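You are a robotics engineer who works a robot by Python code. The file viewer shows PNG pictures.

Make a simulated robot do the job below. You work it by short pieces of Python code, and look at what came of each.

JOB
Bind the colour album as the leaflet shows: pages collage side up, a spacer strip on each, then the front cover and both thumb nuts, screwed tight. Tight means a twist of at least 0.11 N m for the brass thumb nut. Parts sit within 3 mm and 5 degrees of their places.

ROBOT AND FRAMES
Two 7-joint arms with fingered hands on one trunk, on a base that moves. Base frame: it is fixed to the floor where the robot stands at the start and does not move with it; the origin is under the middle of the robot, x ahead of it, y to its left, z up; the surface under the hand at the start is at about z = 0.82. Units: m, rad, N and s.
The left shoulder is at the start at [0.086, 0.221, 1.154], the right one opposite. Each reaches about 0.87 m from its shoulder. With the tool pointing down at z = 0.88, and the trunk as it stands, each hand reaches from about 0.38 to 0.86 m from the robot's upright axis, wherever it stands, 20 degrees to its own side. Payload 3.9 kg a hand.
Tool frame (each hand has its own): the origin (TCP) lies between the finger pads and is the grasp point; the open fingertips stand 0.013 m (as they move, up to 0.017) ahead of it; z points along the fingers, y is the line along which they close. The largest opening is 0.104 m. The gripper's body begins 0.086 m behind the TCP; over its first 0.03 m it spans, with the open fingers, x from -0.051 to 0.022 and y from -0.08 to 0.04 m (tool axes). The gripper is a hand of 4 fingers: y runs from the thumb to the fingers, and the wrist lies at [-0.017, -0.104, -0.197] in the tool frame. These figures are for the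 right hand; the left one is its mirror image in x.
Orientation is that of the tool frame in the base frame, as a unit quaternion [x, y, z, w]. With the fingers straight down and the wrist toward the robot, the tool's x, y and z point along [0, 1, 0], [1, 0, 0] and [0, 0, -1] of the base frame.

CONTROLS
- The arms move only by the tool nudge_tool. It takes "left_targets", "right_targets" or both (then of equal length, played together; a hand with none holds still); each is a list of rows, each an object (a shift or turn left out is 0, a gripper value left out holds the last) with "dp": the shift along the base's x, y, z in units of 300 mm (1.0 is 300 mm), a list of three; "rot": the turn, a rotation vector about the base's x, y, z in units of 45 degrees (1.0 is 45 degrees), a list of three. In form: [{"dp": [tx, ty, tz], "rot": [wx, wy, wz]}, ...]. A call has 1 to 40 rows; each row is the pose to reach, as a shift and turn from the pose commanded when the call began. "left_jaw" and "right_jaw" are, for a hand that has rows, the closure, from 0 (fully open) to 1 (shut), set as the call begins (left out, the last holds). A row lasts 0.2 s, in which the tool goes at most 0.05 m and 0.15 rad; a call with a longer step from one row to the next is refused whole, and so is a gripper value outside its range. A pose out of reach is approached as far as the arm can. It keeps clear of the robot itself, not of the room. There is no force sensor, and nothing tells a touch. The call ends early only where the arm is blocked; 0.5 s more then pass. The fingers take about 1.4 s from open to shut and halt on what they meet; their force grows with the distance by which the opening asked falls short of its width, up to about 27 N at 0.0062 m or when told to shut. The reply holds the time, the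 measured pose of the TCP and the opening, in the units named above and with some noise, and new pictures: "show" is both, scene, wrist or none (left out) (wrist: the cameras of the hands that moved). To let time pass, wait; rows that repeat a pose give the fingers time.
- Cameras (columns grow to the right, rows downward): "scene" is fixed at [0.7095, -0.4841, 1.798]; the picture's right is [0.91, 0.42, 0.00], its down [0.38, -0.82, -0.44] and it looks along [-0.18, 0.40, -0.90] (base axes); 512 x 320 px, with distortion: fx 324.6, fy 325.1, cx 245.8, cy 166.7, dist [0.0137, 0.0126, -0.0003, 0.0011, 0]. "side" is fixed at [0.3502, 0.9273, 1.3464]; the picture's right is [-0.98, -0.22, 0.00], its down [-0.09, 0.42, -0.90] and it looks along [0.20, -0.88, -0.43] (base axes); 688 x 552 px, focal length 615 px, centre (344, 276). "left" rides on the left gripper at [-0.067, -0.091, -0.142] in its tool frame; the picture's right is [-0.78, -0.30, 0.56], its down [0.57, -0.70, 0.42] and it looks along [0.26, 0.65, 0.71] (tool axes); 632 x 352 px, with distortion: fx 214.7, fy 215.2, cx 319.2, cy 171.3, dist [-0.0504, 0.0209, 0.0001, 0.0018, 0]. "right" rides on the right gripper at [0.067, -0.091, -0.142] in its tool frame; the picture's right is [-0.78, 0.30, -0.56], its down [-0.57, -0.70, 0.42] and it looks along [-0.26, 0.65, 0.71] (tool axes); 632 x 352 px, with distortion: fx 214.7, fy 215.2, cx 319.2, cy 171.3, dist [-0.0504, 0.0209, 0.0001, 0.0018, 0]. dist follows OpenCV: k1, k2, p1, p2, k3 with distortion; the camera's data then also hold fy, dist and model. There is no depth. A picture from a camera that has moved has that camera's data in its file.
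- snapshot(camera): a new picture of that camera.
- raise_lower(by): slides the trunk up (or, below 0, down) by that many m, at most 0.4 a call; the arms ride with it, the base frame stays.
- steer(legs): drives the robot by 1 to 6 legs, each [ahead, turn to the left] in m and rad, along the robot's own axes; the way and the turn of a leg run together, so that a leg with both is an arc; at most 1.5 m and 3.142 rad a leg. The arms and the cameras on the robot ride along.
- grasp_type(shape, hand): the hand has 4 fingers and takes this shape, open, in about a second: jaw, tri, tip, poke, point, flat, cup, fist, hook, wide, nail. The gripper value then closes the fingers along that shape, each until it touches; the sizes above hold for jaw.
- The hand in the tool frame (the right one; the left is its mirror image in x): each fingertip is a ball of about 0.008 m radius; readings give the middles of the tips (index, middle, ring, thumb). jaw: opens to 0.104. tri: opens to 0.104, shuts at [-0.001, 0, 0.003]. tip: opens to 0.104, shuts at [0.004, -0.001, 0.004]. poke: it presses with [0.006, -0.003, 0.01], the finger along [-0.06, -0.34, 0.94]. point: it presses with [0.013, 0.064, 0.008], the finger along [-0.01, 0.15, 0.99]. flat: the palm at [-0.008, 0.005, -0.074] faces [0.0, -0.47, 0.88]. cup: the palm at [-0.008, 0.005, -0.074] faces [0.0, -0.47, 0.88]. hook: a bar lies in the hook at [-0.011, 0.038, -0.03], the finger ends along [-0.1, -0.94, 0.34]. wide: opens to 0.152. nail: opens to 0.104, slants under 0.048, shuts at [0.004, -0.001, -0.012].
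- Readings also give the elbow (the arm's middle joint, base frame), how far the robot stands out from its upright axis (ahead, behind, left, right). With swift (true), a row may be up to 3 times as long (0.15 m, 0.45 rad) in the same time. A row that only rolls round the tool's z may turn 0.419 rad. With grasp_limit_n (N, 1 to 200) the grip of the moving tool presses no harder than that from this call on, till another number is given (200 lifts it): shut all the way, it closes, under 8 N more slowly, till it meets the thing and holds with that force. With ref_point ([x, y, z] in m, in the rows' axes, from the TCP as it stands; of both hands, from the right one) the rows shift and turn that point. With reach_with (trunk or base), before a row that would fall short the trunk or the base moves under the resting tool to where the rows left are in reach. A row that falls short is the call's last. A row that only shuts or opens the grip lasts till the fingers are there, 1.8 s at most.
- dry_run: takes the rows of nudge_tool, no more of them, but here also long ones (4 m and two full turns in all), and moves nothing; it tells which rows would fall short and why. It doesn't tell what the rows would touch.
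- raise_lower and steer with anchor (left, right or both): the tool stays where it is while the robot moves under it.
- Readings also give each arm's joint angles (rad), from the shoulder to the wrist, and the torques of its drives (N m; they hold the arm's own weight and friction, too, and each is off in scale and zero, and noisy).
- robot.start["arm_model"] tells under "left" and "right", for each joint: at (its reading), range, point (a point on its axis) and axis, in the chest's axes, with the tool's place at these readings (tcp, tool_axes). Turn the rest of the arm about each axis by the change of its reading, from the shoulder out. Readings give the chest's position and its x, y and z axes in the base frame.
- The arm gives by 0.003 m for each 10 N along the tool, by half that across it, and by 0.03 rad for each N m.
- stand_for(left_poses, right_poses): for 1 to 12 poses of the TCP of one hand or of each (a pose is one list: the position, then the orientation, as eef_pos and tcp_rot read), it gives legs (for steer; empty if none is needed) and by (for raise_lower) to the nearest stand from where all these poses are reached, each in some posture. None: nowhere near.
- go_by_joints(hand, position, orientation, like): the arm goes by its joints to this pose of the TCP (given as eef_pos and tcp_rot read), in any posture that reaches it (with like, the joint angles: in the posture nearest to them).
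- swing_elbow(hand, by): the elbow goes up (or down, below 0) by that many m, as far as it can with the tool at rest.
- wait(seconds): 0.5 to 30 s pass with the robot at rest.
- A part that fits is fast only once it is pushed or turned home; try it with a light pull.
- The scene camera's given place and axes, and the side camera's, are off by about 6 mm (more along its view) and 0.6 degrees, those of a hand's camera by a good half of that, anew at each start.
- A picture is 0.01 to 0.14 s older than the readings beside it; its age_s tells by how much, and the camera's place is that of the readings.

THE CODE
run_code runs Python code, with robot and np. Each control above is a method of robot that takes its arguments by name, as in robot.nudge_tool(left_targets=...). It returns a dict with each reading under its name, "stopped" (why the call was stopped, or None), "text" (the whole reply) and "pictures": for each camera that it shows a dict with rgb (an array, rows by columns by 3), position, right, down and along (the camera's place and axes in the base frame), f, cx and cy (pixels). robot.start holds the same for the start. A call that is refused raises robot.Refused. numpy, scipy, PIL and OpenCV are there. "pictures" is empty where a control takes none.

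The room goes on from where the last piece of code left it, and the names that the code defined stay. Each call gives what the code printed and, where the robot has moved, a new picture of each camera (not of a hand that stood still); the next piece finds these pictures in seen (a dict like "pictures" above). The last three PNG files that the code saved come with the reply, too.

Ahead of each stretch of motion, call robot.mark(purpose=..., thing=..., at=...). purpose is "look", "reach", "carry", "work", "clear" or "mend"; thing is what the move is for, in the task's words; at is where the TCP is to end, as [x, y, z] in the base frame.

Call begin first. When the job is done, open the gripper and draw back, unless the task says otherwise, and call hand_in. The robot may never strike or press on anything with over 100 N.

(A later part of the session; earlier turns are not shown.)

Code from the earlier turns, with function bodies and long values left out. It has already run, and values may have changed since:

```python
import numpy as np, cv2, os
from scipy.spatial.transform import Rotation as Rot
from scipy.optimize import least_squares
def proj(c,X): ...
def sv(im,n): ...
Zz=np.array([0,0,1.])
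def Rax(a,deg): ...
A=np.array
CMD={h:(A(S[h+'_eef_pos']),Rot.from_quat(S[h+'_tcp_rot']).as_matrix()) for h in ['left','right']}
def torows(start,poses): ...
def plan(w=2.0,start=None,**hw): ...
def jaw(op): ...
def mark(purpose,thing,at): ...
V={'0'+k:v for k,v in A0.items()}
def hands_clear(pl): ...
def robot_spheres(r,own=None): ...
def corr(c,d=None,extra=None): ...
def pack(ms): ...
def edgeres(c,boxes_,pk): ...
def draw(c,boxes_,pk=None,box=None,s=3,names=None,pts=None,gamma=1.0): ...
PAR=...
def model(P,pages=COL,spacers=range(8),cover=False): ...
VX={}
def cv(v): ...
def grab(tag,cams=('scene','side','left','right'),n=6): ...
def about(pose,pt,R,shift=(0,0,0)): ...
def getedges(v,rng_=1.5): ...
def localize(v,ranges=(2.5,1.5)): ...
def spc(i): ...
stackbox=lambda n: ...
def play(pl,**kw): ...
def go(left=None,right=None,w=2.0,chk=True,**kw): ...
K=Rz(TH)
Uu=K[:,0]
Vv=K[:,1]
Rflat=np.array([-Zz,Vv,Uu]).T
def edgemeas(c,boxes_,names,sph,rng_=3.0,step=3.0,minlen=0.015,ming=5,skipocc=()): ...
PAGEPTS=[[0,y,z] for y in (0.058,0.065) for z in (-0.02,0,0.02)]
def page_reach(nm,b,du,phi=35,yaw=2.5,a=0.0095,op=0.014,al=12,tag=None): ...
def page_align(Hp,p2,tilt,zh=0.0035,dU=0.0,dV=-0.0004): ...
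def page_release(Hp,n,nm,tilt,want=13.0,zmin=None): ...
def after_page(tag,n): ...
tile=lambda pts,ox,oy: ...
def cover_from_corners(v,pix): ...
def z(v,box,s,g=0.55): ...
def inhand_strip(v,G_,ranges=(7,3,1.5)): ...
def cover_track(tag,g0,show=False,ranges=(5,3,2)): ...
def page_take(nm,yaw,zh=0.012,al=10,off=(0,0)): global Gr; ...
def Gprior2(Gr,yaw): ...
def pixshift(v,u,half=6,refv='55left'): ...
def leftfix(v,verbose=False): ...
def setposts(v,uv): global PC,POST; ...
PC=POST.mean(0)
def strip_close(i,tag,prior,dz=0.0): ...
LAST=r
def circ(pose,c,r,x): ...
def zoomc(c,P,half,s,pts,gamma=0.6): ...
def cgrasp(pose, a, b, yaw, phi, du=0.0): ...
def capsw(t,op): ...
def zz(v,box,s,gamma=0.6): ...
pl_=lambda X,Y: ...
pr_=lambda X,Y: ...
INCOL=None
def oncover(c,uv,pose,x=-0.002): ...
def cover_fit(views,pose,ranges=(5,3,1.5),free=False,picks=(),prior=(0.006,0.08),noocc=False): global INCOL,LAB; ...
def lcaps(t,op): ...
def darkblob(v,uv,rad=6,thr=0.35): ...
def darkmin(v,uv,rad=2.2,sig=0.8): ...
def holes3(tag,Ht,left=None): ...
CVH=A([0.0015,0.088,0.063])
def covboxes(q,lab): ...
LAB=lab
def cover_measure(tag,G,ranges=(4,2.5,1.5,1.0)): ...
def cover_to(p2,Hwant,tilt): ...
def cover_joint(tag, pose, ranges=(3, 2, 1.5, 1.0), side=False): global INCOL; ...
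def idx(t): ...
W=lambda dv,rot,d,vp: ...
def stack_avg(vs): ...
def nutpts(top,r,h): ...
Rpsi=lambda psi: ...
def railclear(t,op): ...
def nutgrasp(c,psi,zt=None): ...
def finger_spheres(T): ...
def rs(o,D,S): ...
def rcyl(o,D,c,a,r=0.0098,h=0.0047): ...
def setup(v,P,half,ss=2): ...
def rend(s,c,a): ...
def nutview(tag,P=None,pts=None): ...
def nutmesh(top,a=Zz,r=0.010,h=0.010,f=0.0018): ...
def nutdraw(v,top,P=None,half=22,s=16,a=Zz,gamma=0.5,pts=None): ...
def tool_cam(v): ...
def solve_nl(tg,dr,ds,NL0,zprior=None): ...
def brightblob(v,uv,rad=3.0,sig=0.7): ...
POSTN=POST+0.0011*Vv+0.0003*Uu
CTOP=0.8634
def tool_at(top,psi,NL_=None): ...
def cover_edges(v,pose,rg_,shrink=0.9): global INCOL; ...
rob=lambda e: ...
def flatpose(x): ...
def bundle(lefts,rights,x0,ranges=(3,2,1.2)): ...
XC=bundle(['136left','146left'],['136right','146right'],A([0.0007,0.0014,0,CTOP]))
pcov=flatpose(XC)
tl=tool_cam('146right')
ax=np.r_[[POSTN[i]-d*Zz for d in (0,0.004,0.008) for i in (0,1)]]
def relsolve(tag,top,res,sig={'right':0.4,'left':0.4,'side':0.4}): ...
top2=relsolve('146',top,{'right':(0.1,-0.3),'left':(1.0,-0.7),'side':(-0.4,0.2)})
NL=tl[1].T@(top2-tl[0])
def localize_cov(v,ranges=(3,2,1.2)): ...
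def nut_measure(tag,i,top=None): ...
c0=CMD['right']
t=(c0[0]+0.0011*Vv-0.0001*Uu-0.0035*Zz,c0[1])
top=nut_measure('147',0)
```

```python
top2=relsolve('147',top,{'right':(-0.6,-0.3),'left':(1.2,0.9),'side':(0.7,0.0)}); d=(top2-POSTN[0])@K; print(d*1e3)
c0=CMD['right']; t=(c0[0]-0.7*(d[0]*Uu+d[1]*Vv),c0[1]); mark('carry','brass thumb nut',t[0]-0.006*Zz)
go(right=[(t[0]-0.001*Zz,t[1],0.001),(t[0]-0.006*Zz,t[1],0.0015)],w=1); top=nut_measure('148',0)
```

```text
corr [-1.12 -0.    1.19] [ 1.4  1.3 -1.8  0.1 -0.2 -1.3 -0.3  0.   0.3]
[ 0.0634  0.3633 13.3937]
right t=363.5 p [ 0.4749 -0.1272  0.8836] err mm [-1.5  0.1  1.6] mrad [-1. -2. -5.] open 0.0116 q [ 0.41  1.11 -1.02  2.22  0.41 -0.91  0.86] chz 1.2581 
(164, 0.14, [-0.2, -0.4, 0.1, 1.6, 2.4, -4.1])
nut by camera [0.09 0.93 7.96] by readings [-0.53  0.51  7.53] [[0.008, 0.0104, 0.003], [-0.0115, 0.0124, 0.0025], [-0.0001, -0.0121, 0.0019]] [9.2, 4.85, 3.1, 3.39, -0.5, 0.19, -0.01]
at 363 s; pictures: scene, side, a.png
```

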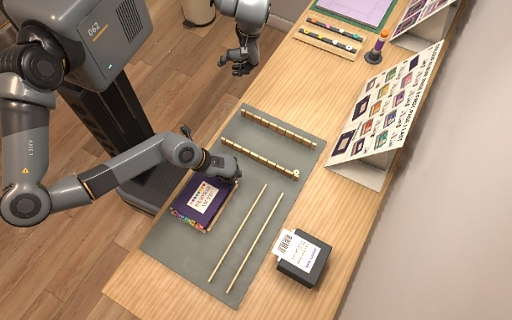

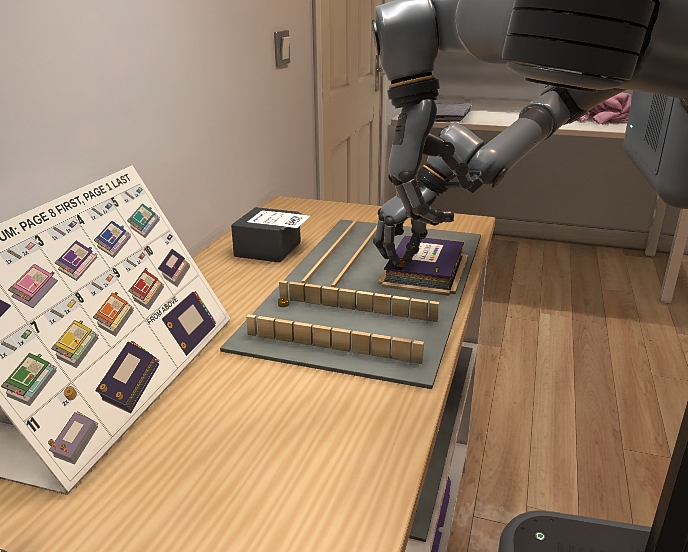

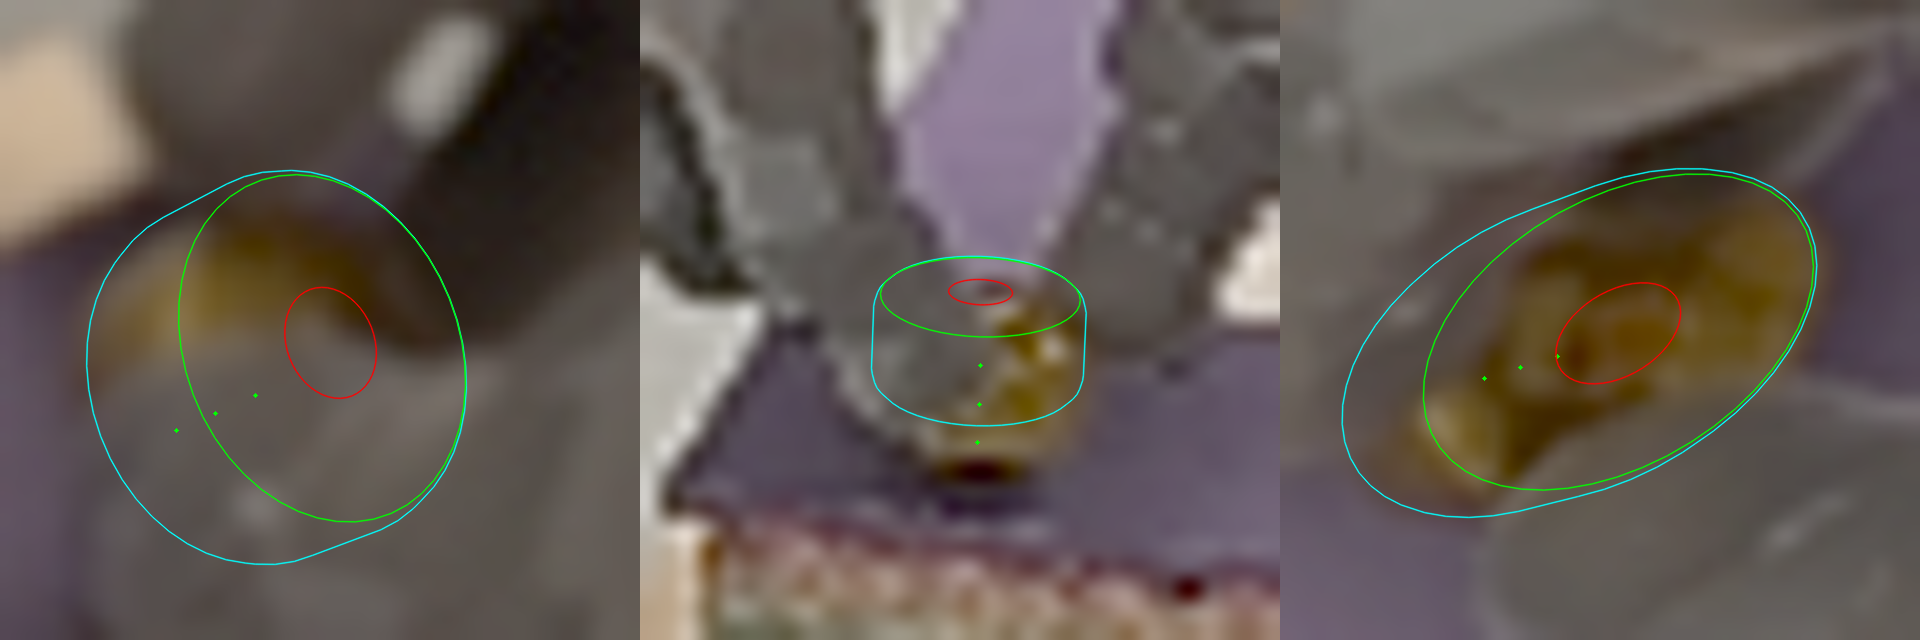

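```python
NL=A([-0.0051,0.0007,0.0050])
def psi_of(R): return np.degrees(np.arctan2(R[1,1],R[0,1]))
def turn_wps(c0,deg,dz=0.0,vr=0.1,NL_=None,shift=(0,0,0)):
    Pc=c0[0]+c0[1]@(NL if NL_ is None else NL_); n=max(int(np.ceil(abs(deg)/8)),1)
    return [(*about(c0,Pc,Rax(Zz,-deg*k/n),(dz*Zz+A(shift))*k/n),0.01,vr) for k in range(1,n+1)]
for deg in (65,80,95,110):
    pl=plan(right=turn_wps(CMD['right'],deg)); print(deg,len(pl['right']),hands_clear(pl).min(),robot.dry_run(right_targets=torows(CMD['right'],pl['right']))['text'][:330])
print(LAST["right joints allow a turn about the tool's z of"],LAST['right_elbow'])
```

```text
65 14 0.094 every row is in reach
right fingertips at the last pose, as now bent (base frame): [[0.495, -0.128, 0.878], [0.485, -0.143, 0.878], [0.458, -0.147, 0.939], [0.471, -0.119, 0.879]]
80 16 0.078 every row is in reach
right fingertips at the last pose, as now bent (base frame): [[0.496, -0.132, 0.878], [0.481, -0.144, 0.878], [0.455, -0.141, 0.939], [0.475, -0.118, 0.879]]
95 19 0.078 every row is in reach
right fingertips at the last pose, as now bent (base frame): [[0.495, -0.136, 0.878], [0.478, -0.144, 0.878], [0.453, -0.134, 0.939], [0.479, -0.117, 0.879]]
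110 22 0.074 every row is in reach
right fingertips at the last pose, as now bent (base frame): [[0.494, -0.14, 0.878], [0.475, -0.144, 0.878], [0.453, -0.128, 0.939], [0.482, -0.118, 0.879]]
[1.396, -3.84] [0.1823, -0.4623, 1.1298]
at 363 s; pictures: scene, side
```

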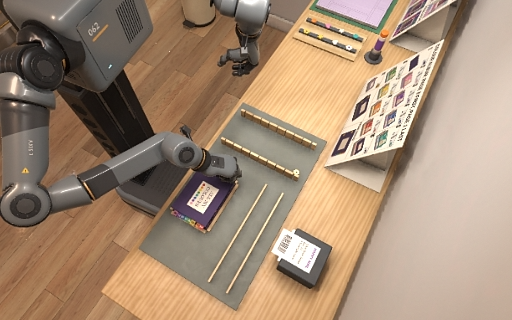

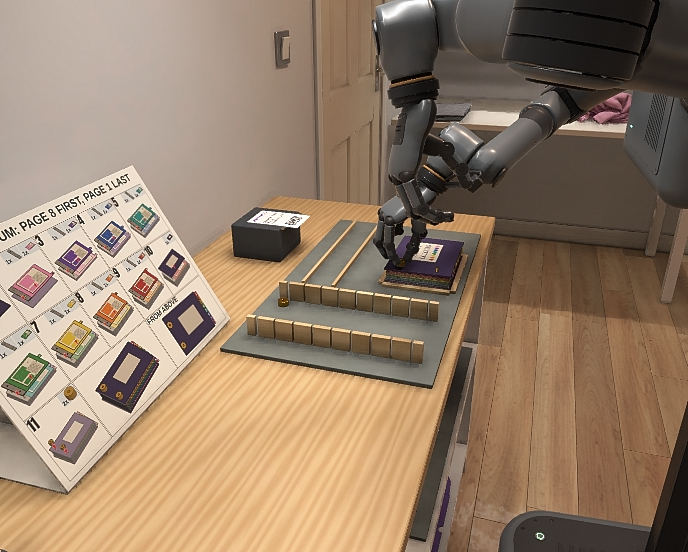

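```python
wp=turn_wps(CMD['right'],75,dz=0.0,vr=0.09); mark('work','brass thumb nut',wp[-1][0])
go(right=wp,w=1.5); top=nut_measure('149',0); print(psi_of(CMD['right'][1]))
sv(np.hstack([zz('148side',(370,230,450,295),10),zz('149side',(370,230,450,295),10)]),'b.png')
```

```text
right t=367.4 p [ 0.4824 -0.1273  0.8832] err mm [-0.2  0.1  1.2] mrad [-0. -4. -1.] open 0.0122 q [ 0.36  0.52 -0.95  1.98 -0.04 -1.91  1.8 ] chz 1.2585 
(114, 0.06, [-0.7, -1.5, -0.0, -0.4, 0.6, -4.9])
nut by camera [1.47 0.86 7.13] by readings [0.03 0.6  6.69] [[0.008, 0.0099, 0.0029], [-0.0112, 0.0137, 0.0037], [-0.0001, -0.0121, 0.0019]] [9.56, 0.65, 3.01, 3.86, -0.75, -0.04, 0.0]
-47.000000000000014
at 367 s; pictures: scene, right, side, a.png, b.png
```

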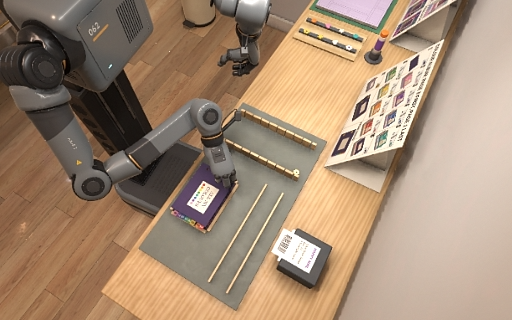

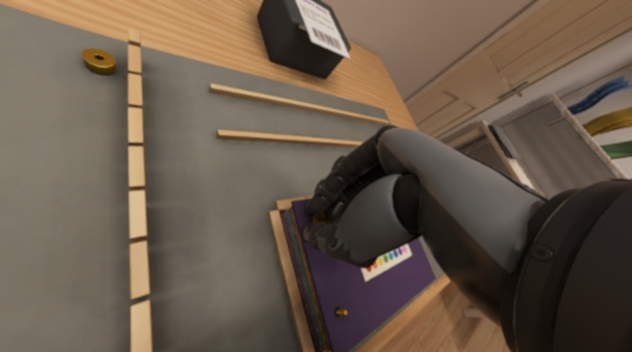

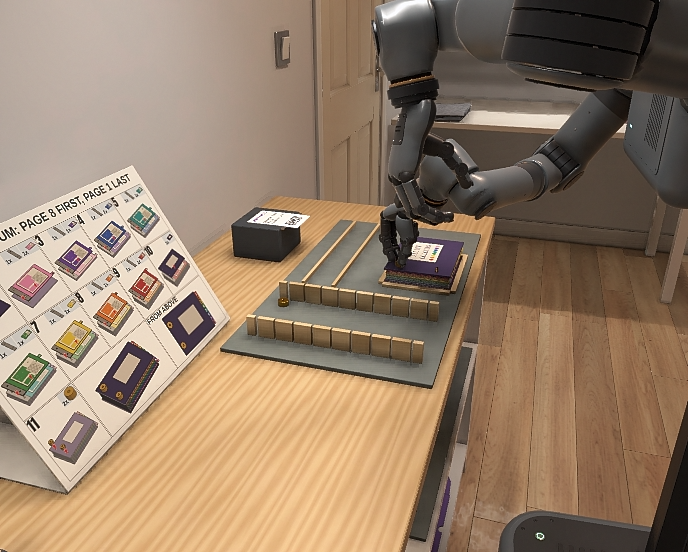

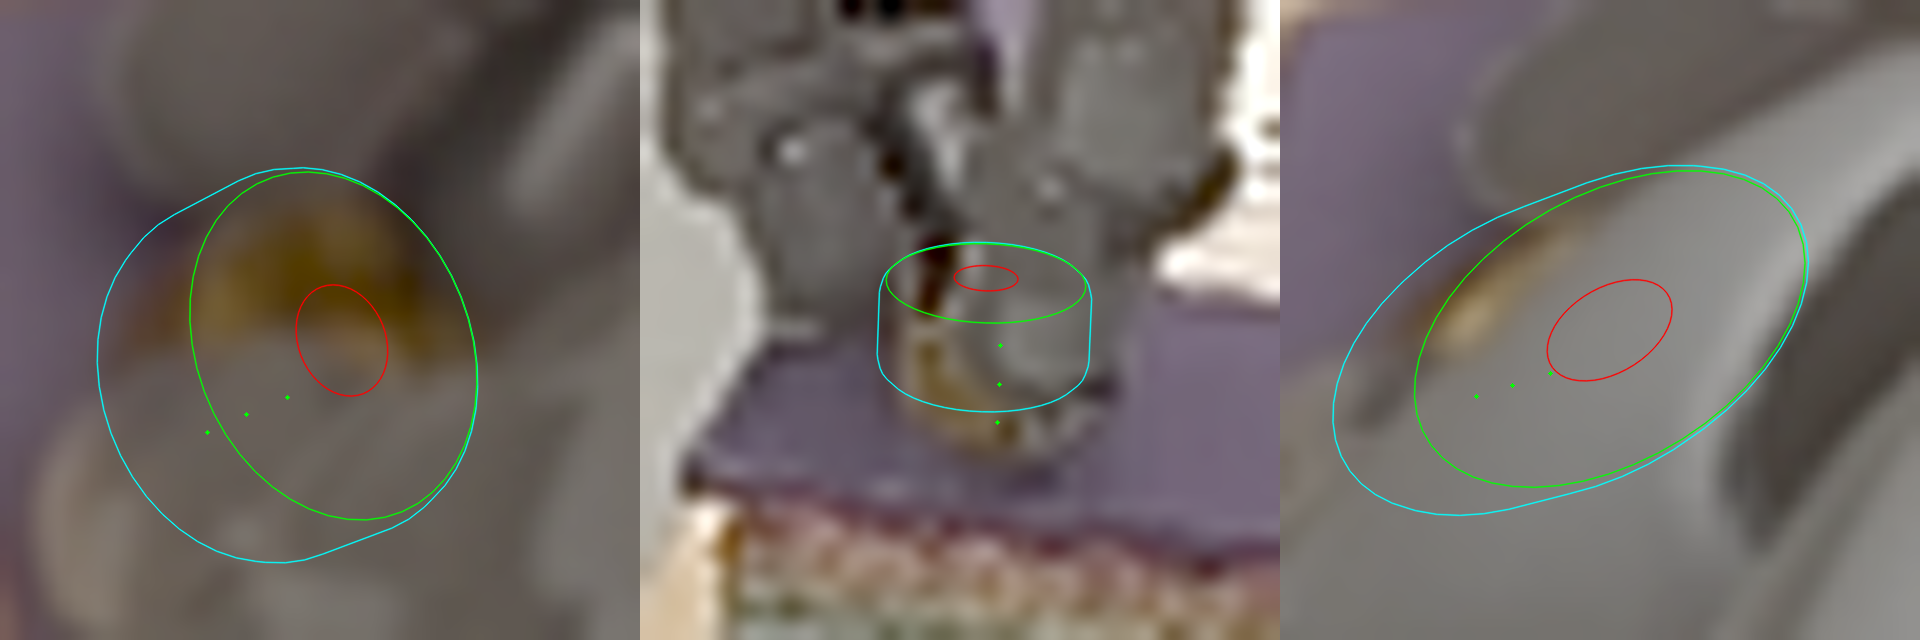

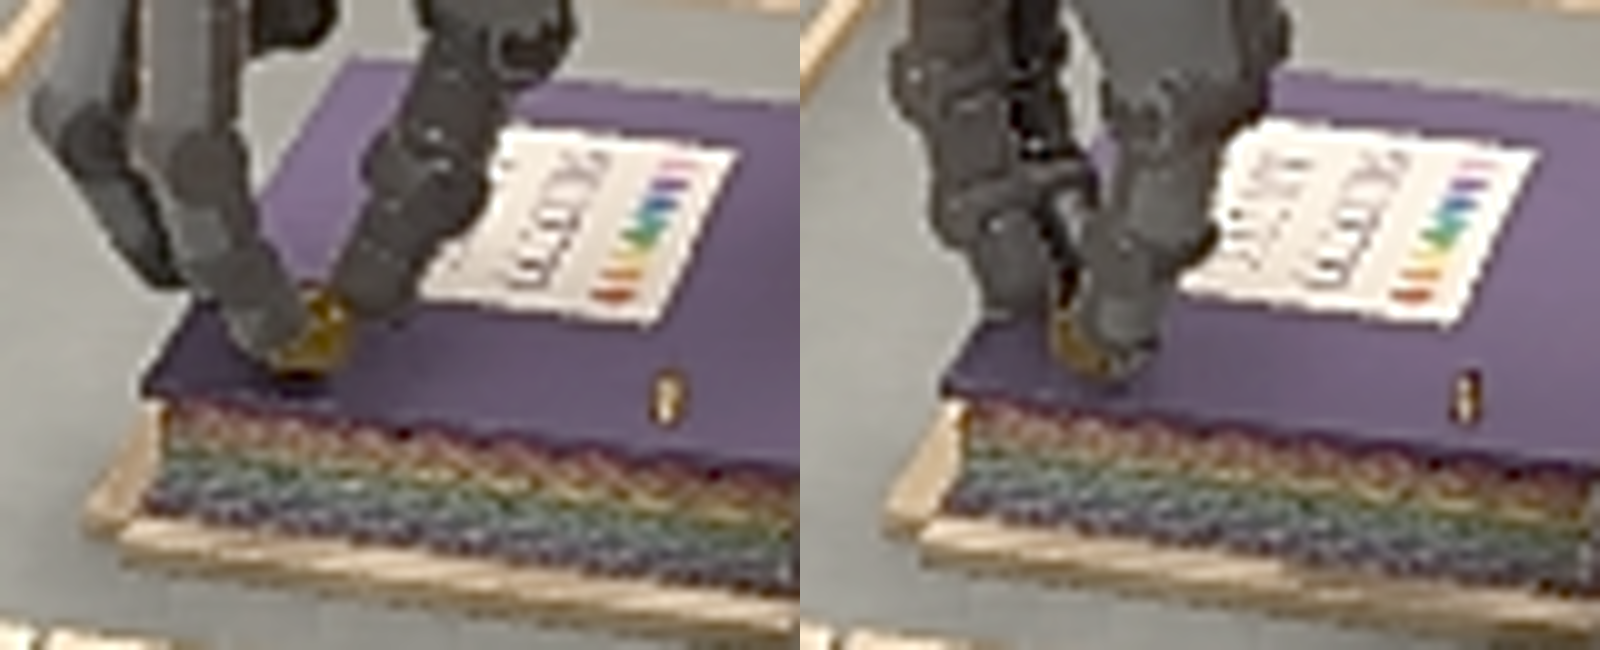

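```python
mark('work','brass thumb nut',CMD['right'][0])
play({'right':[CMD['right']]*2},rjaw=jaw(0.030))
top=nut_measure('150',0,top=POSTN[0]+0.006*Zz)
sv(zz('150side',(370,230,450,295),10),'b.png')
```

```text
right t=368.9 p [ 0.4824 -0.1292  0.8792] err mm [-0.2 -1.8 -2.8] mrad [-5. -4. -3.] open 0.031 q [ 0.36  0.52 -0.95  1.97 -0.04 -1.91  1.8 ] chz 1.2569 
(44, 0.2, [-2.5, -0.7, 1.9, 2.2, 0.3, 3.9])
nut by camera [ 2.6  -0.55  0.28] by readings [ 0.2  -1.31  2.71] [[0.0092, 0.0235, 0.0043], [-0.0111, 0.0234, 0.0042], [0.0, -0.0239, 0.0027]] [12.65, 0.23, 3.38, 6.01, -1.4, -0.11, -0.06]
at 369 s; pictures: scene, right, side, a.png, b.png
```

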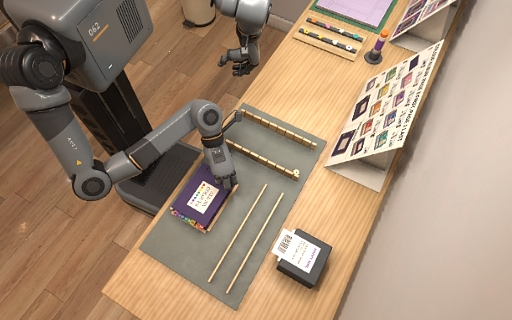

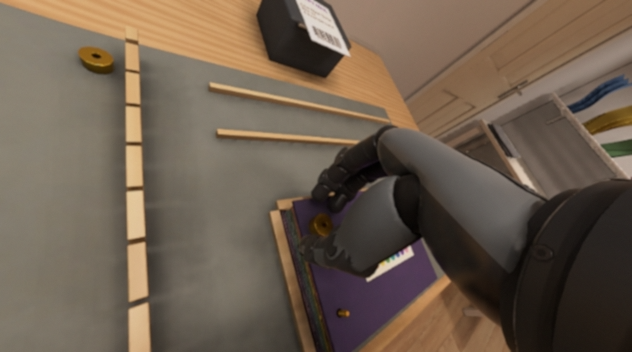

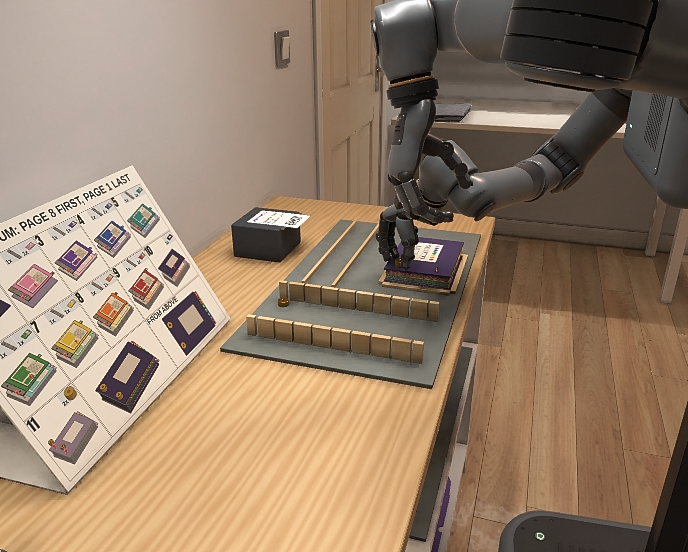

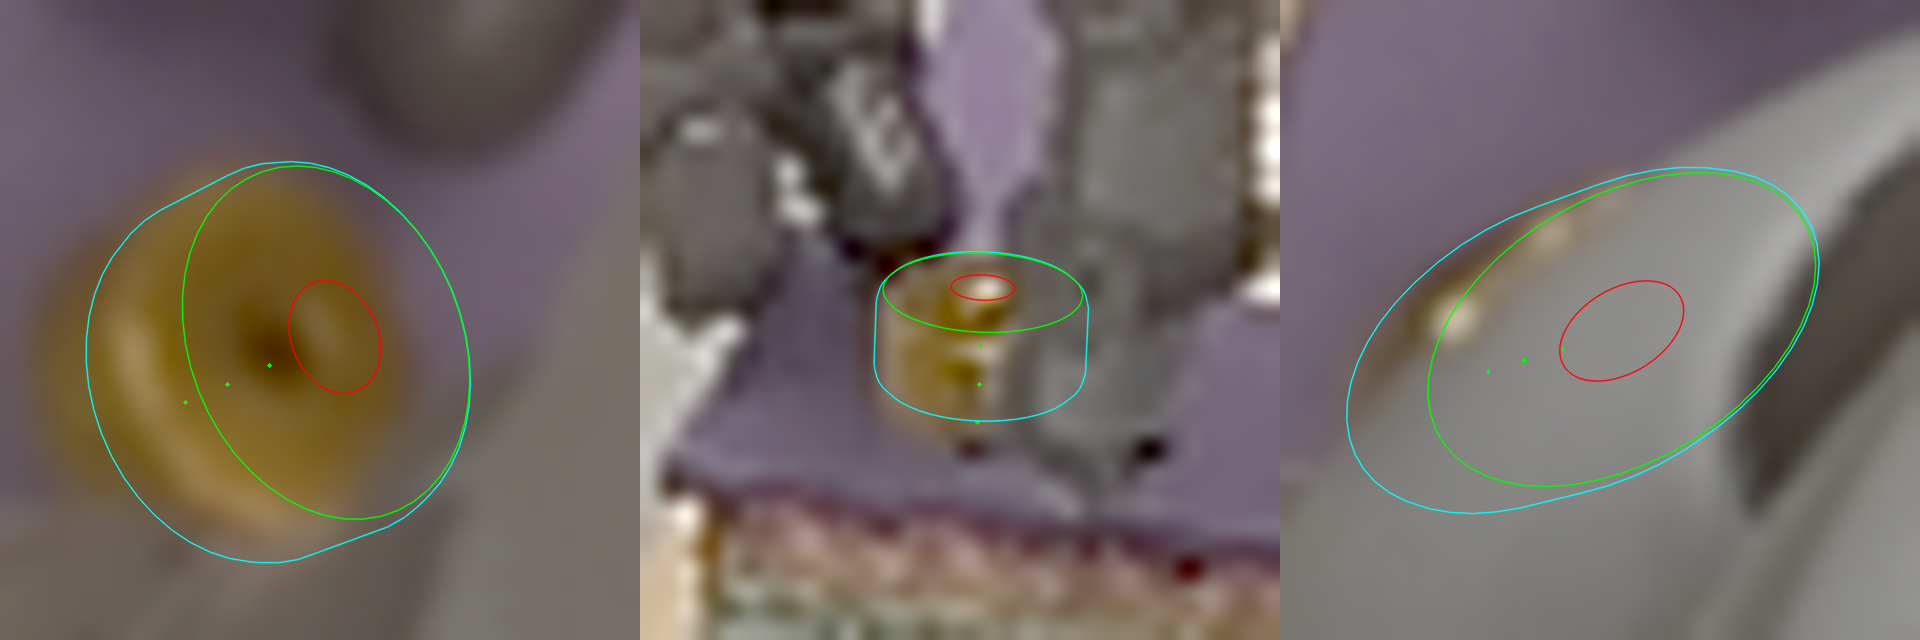

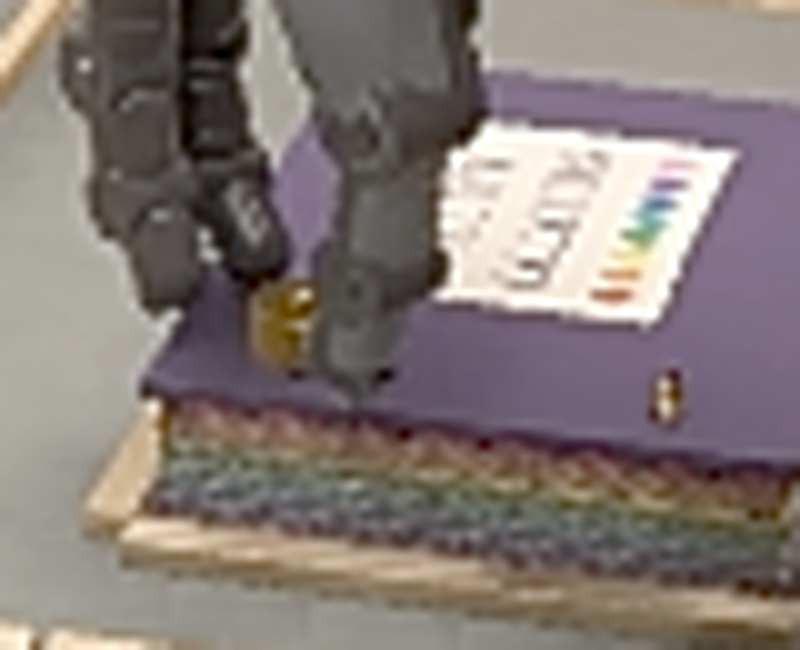

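```python
NG=A([-0.001,0.001,0.0])
def back_rows(c0,psi1,zlift=0.004,zend=None,Pxy=None,step=0.26,off=(0,0,0)):
    psi0=PSI[0]; n=int(np.ceil(np.radians(psi1-psi0)/step)); pc=A([Pxy[0],Pxy[1],c0[0][2]+zlift])
    rows=[(pc,Rpsi(psi0+6))]
    n=int(np.ceil(np.radians(psi1-psi0-12)/step)); rows+=[(pc,Rpsi(p)) for p in np.linspace(psi0+6,psi1-6,n+1)[1:]]
    R=Rpsi(psi1); rows.append((A([Pxy[0],Pxy[1],zend])-R@NG+off,R)); return rows
PSI=[-47.0]
for psi1 in (200,215):
    rows=back_rows(CMD['right'],psi1,0.003,0.8812,POSTN[0]+[0.0005,0,0])
    print(psi1,len(rows),hands_clear({'right':rows}).min(),robot.dry_run(right_targets=torows(CMD['right'],rows))['text'][:400])
print(Rot.from_matrix(Rpsi(-47)@CMD['right'][1].T).magnitude())
```

```text
200 18 0.092 right hand would fall short: row 13, 14, 15, 16, 17, 18 (row 13: joint 6, 7 at its end (1 is at the shoulder); short by 0.002 m and 2.304 rad; another posture of the arm reaches the last pose; with reach_with the robot looks for a place from which the rows are in reach)
right fingertips at the last pose, as now bent (base frame): [[0.462, -0.149, 0.876], [0.455, -0.13, 0.876], [0.477, -0.102, 0.93
215 19 0.092 right hand would fall short: row 13, 14, 15, 16, 17, 18, 19 (row 13: joint 6, 7 at its end (1 is at the shoulder); short by 0.001 m and 2.304 rad; another posture of the arm reaches the last pose; with reach_with the robot looks for a place from which the rows are in reach)
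right fingertips at the last pose, as now bent (base frame): [[0.467, -0.153, 0.876], [0.456, -0.137, 0.876], [0.469, -0.104,
2.355569320941045e-16
at 369 s; pictures: scene, side
```

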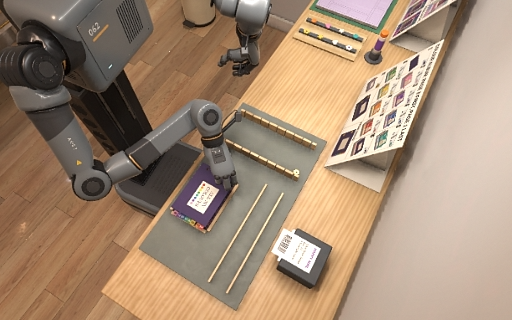

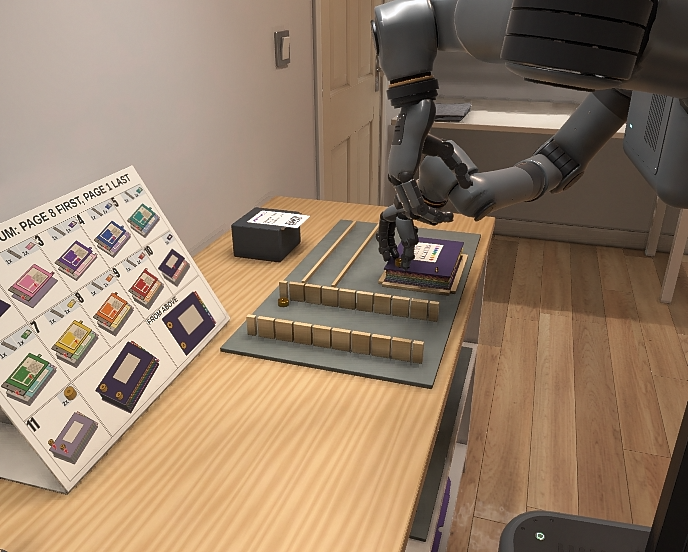

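```python
def torows(start,poses):
    out=[]; prev=np.zeros(3)
    for p,R in poses:
        v=Rot.from_matrix(R@start[1].T).as_rotvec(); n=np.linalg.norm(v)
        if n>1e-6:
            alt=v*(1-2*np.pi/n)
            if np.linalg.norm(alt-prev)<np.linalg.norm(v-prev): v=alt
        prev=v; out.append(dict(dp=[float(x) for x in (p-start[0])/0.3],rot=[float(x) for x in v/(np.pi/4)]))
    return out
for psi1 in (200,215):
    rows=back_rows(CMD['right'],psi1,0.003,0.8812,POSTN[0]+[0.0005,0,0])
    print(psi1,len(rows),hands_clear({'right':rows}).min(),robot.dry_run(right_targets=torows(CMD['right'],rows))['text'][:400])
```

```text
200 18 0.092 every row is in reach
right fingertips at the last pose, as now bent (base frame): [[0.462, -0.149, 0.876], [0.455, -0.13, 0.876], [0.477, -0.102, 0.935], [0.503, -0.125, 0.877]]
215 19 0.092 every row is in reach
right fingertips at the last pose, as now bent (base frame): [[0.467, -0.153, 0.876], [0.456, -0.137, 0.876], [0.469, -0.104, 0.935], [0.5, -0.119, 0.877]]
at 369 s; pictures: scene, side
```

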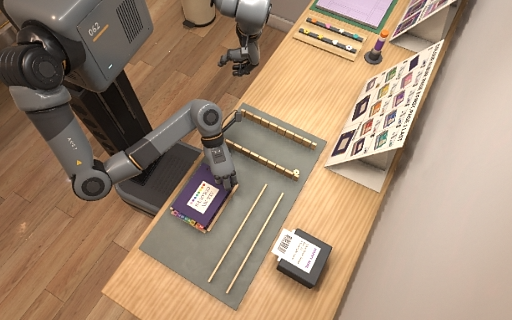

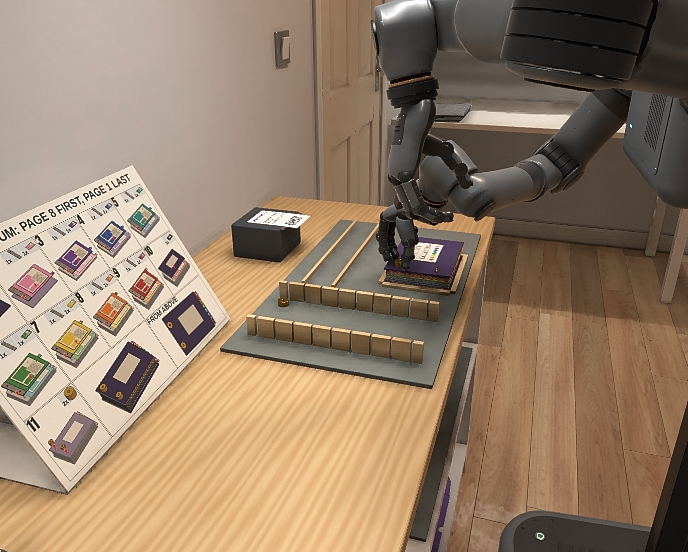

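```python
rows=back_rows(CMD['right'],205,0.005,0.8822,POSTN[0]+[0.0005,0,0],step=0.22)
mark('work','brass thumb nut',rows[-1][0]); play({'right':rows},rjaw=jaw(0.042)); PSI[0]=205.0
NL=A([-0.001,0.001,0.004]); top=nut_measure('151',0,top=POSTN[0]+0.006*Zz)
sv(zz('151side',(370,230,450,295),10),'b.png')
sv(draw(cv('151right'),covboxes(pcov,LAB),None,box=(120,0,520,300),s=3,pts=POSTN,gamma=0.6),'c.png')
```

```text
right t=373.8 p [ 0.4816 -0.1334  0.8818] err mm [ 0.7 -1.  -0.4] mrad [ 2. -1.  1.] open 0.0422 q [ 1.19  0.67 -1.42  1.54  1.75 -1.81 -2.47] chz 1.259 
(108, 0.06, [-0.7, 0.5, -0.5, -0.1, -0.6, -2.1])
nut by camera [ 2.27 -0.76  6.04] by readings [ 1.28 -0.91  6.3 ] [[0.0079, 0.0295, 0.0041], [-0.0112, 0.0293, 0.0044], [-0.0002, -0.03, 0.004]] [19.72, 4.24, 6.21, 1.37, -0.31, -0.61, 0.04]
at 374 s; pictures: scene, right, side, a.png, b.png, c.png
```

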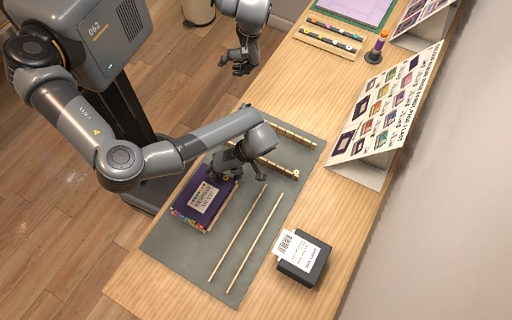

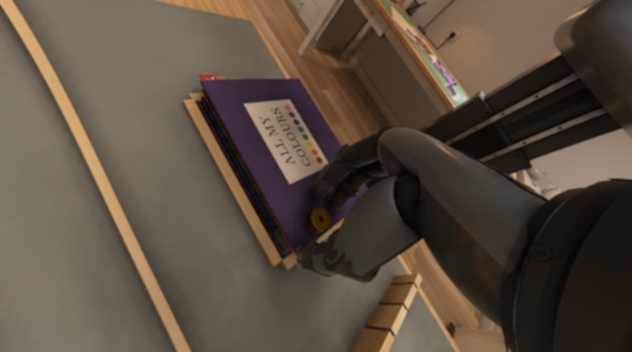

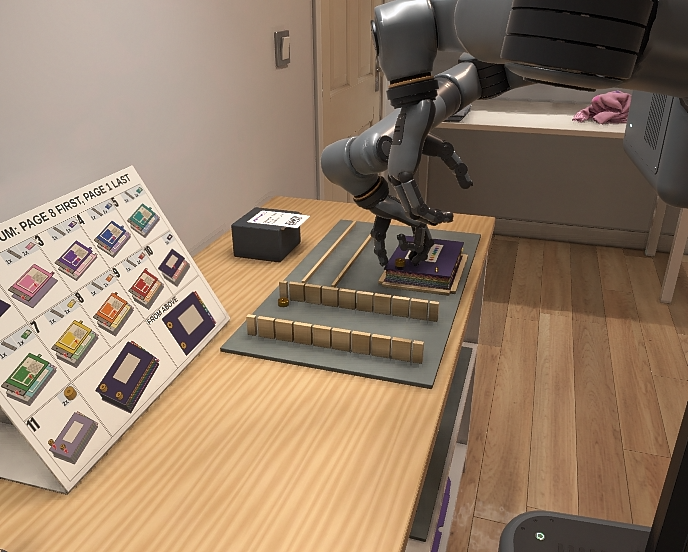

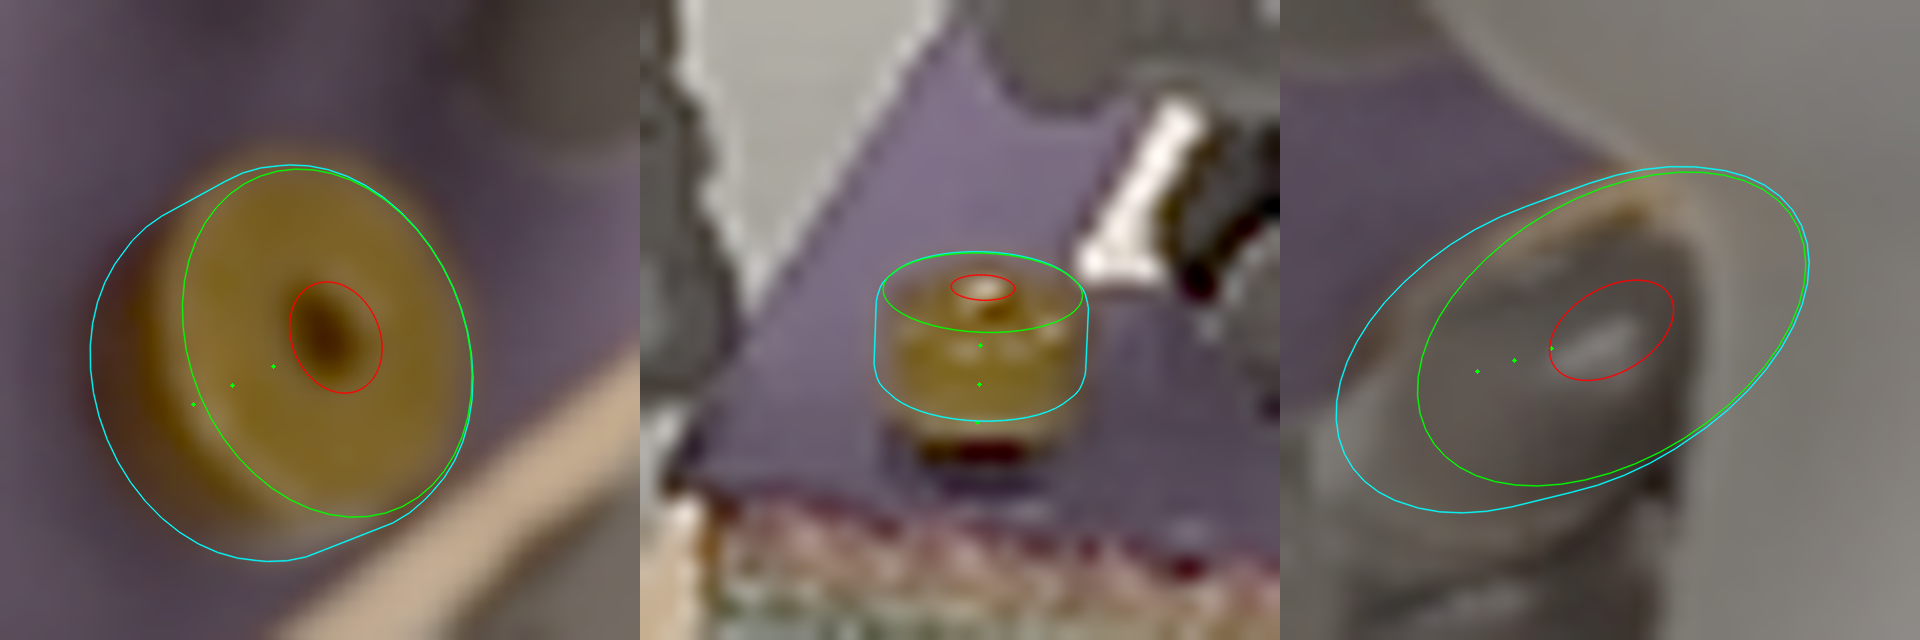

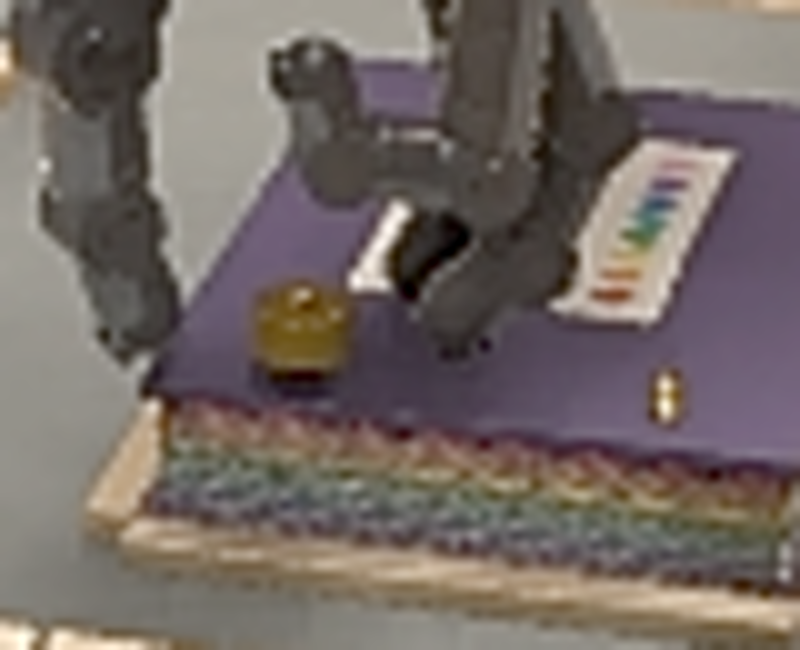

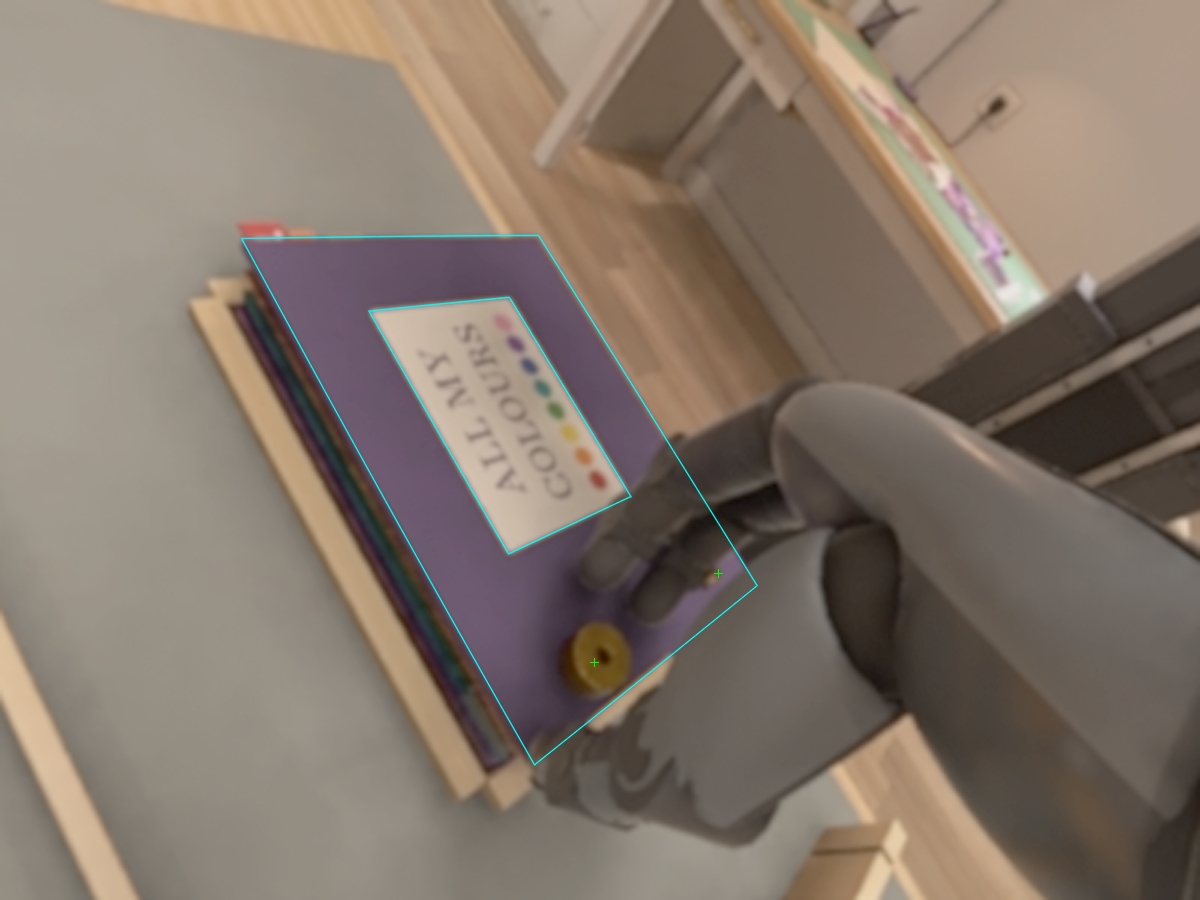

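```python
c0=CMD['right']; t=(c0[0]-0.0018*Uu+0.0008*Vv-0.0013*Zz,c0[1]); mark('work','brass thumb nut',t[0])
play({'right':[t]*3},rjaw=jaw(0.0105),grasp_limit_n=10)
nut_measure('152',0,top=POSTN[0]+0.0055*Zz)
def stroke(deg,dz=0.0,vr=0.11,shift=(0,0,0),**kw):
    wp=turn_wps(CMD['right'],deg,dz=dz,vr=vr,NL_=NG,shift=shift); pl=plan(right=wp,w=1.5)
    txt=robot.dry_run(right_targets=torows(CMD['right'],pl['right'][-40:]))['text']
    if not txt.startswith('every row'): print(txt); raise RuntimeError('reach')
    mark('work','brass thumb nut',wp[-1][0]); play(pl,**kw); PSI[0]-=deg
    print('psi',PSI[0],A(LAST['right_fingertips'])[[0,1,3]].tolist(),LAST['right_joint torques'])
```

```text
right t=374.8 p [ 0.4786 -0.1304  0.8787] err mm [-0.6  1.  -2.2] mrad [-2.  1. -2.] open 0.0143 q [ 1.19  0.67 -1.41  1.54  1.75 -1.81 -2.46] chz 1.259 
(105, 0.06, [-1.7, 0.6, -0.9, 0.4, -1.9, -2.7])
nut by camera [0.07 1.32 2.5 ] by readings [-1.98  1.79  3.2 ] [[0.0081, 0.0147, 0.0045], [-0.0104, 0.0122, 0.0034], [-0.0003, -0.0162, 0.0032]] [19.39, 4.11, 6.2, 1.23, -0.31, -0.44, -0.05]
at 375 s; pictures: scene, right, side, a.png
```

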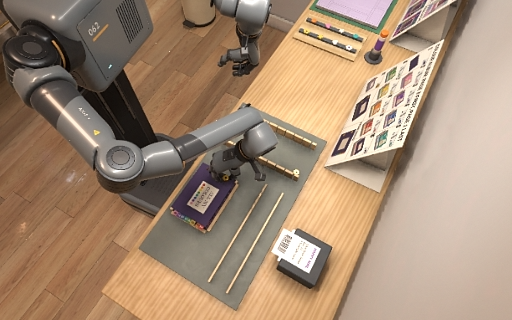

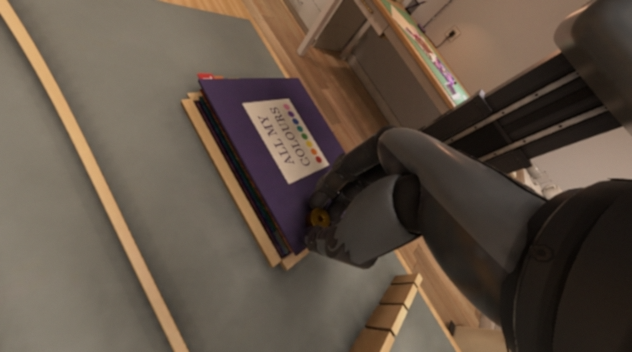

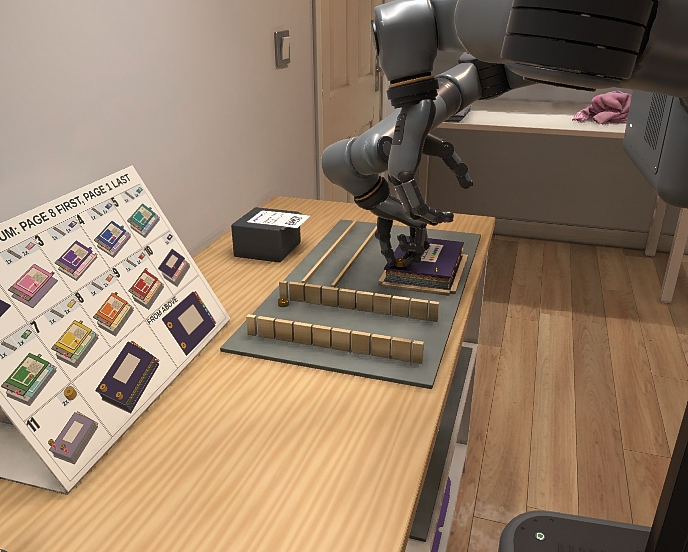

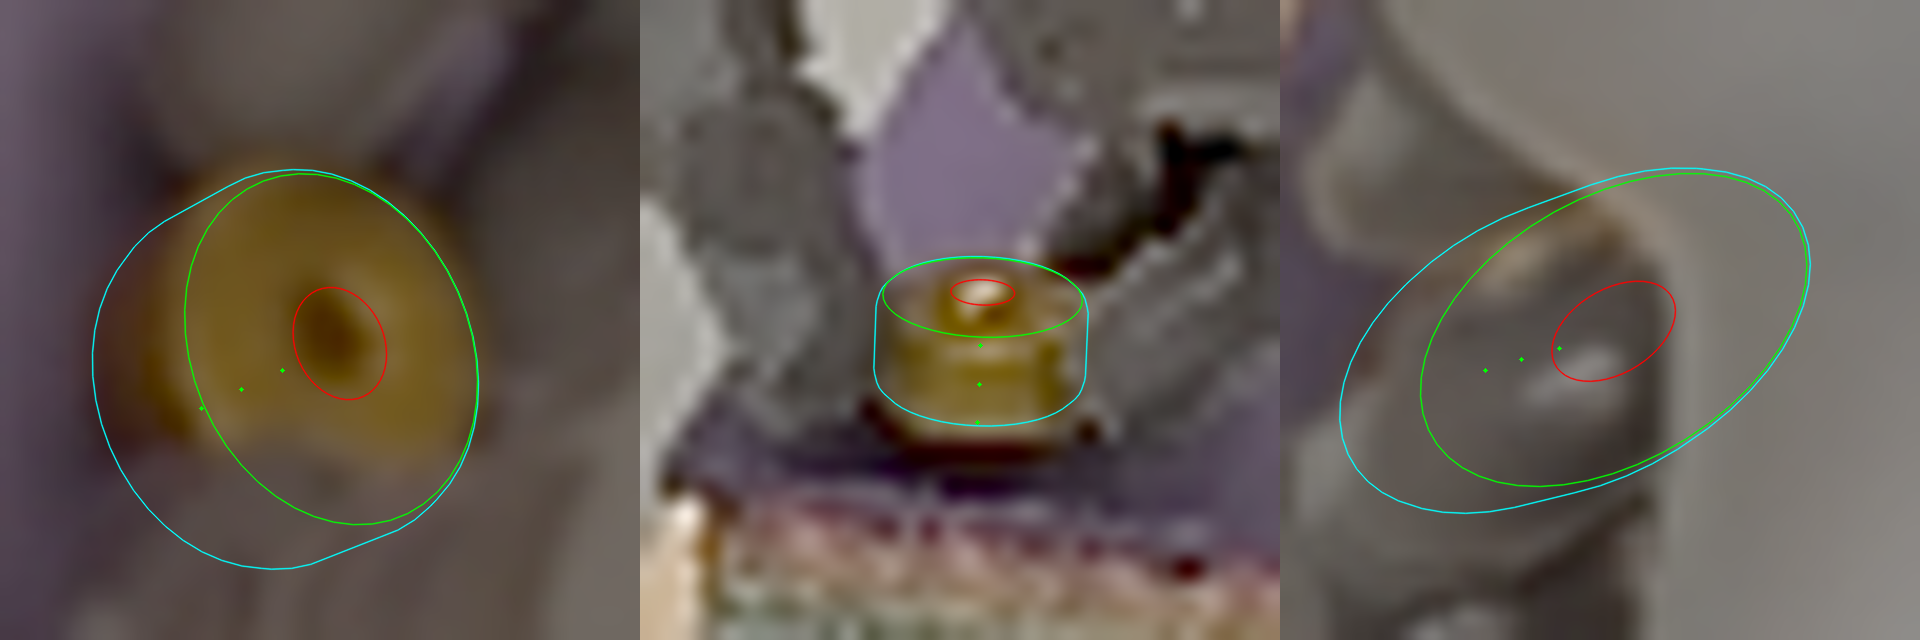

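```python
stroke(180,dz=0.0,shift=(0.001,-0.0006,0))
nut_measure('153',0,top=POSTN[0]+0.004*Zz)
```

```text
right t=381.6 p [ 0.4768 -0.1319  0.8804] err mm [-0.7 -0.9 -0.5] mrad [-2. -3. -6.] open 0.0122 q [ 0.5   1.16 -1.13  2.21  0.35 -0.88  1.  ] chz 1.2577 
psi 25.0 [[0.0082, 0.0137, 0.0039], [-0.0116, 0.0111, 0.0033], [0.0001, -0.0162, 0.003]] [11.57, 4.52, 6.09, 4.79, -1.08, 0.73, 0.04]
(169, 0.12, [0.1, -0.0, -1.3, -1.7, 4.0, -3.7])
nut by camera [-1.33 -1.49  6.31] by readings [-0.89 -0.6   4.91] [[0.0082, 0.0137, 0.0039], [-0.0116, 0.0111, 0.0033], [0.0001, -0.0162, 0.003]] [11.57, 4.52, 6.09, 4.79, -1.08, 0.73, 0.04]
at 382 s; pictures: scene, right, side, a.png
```

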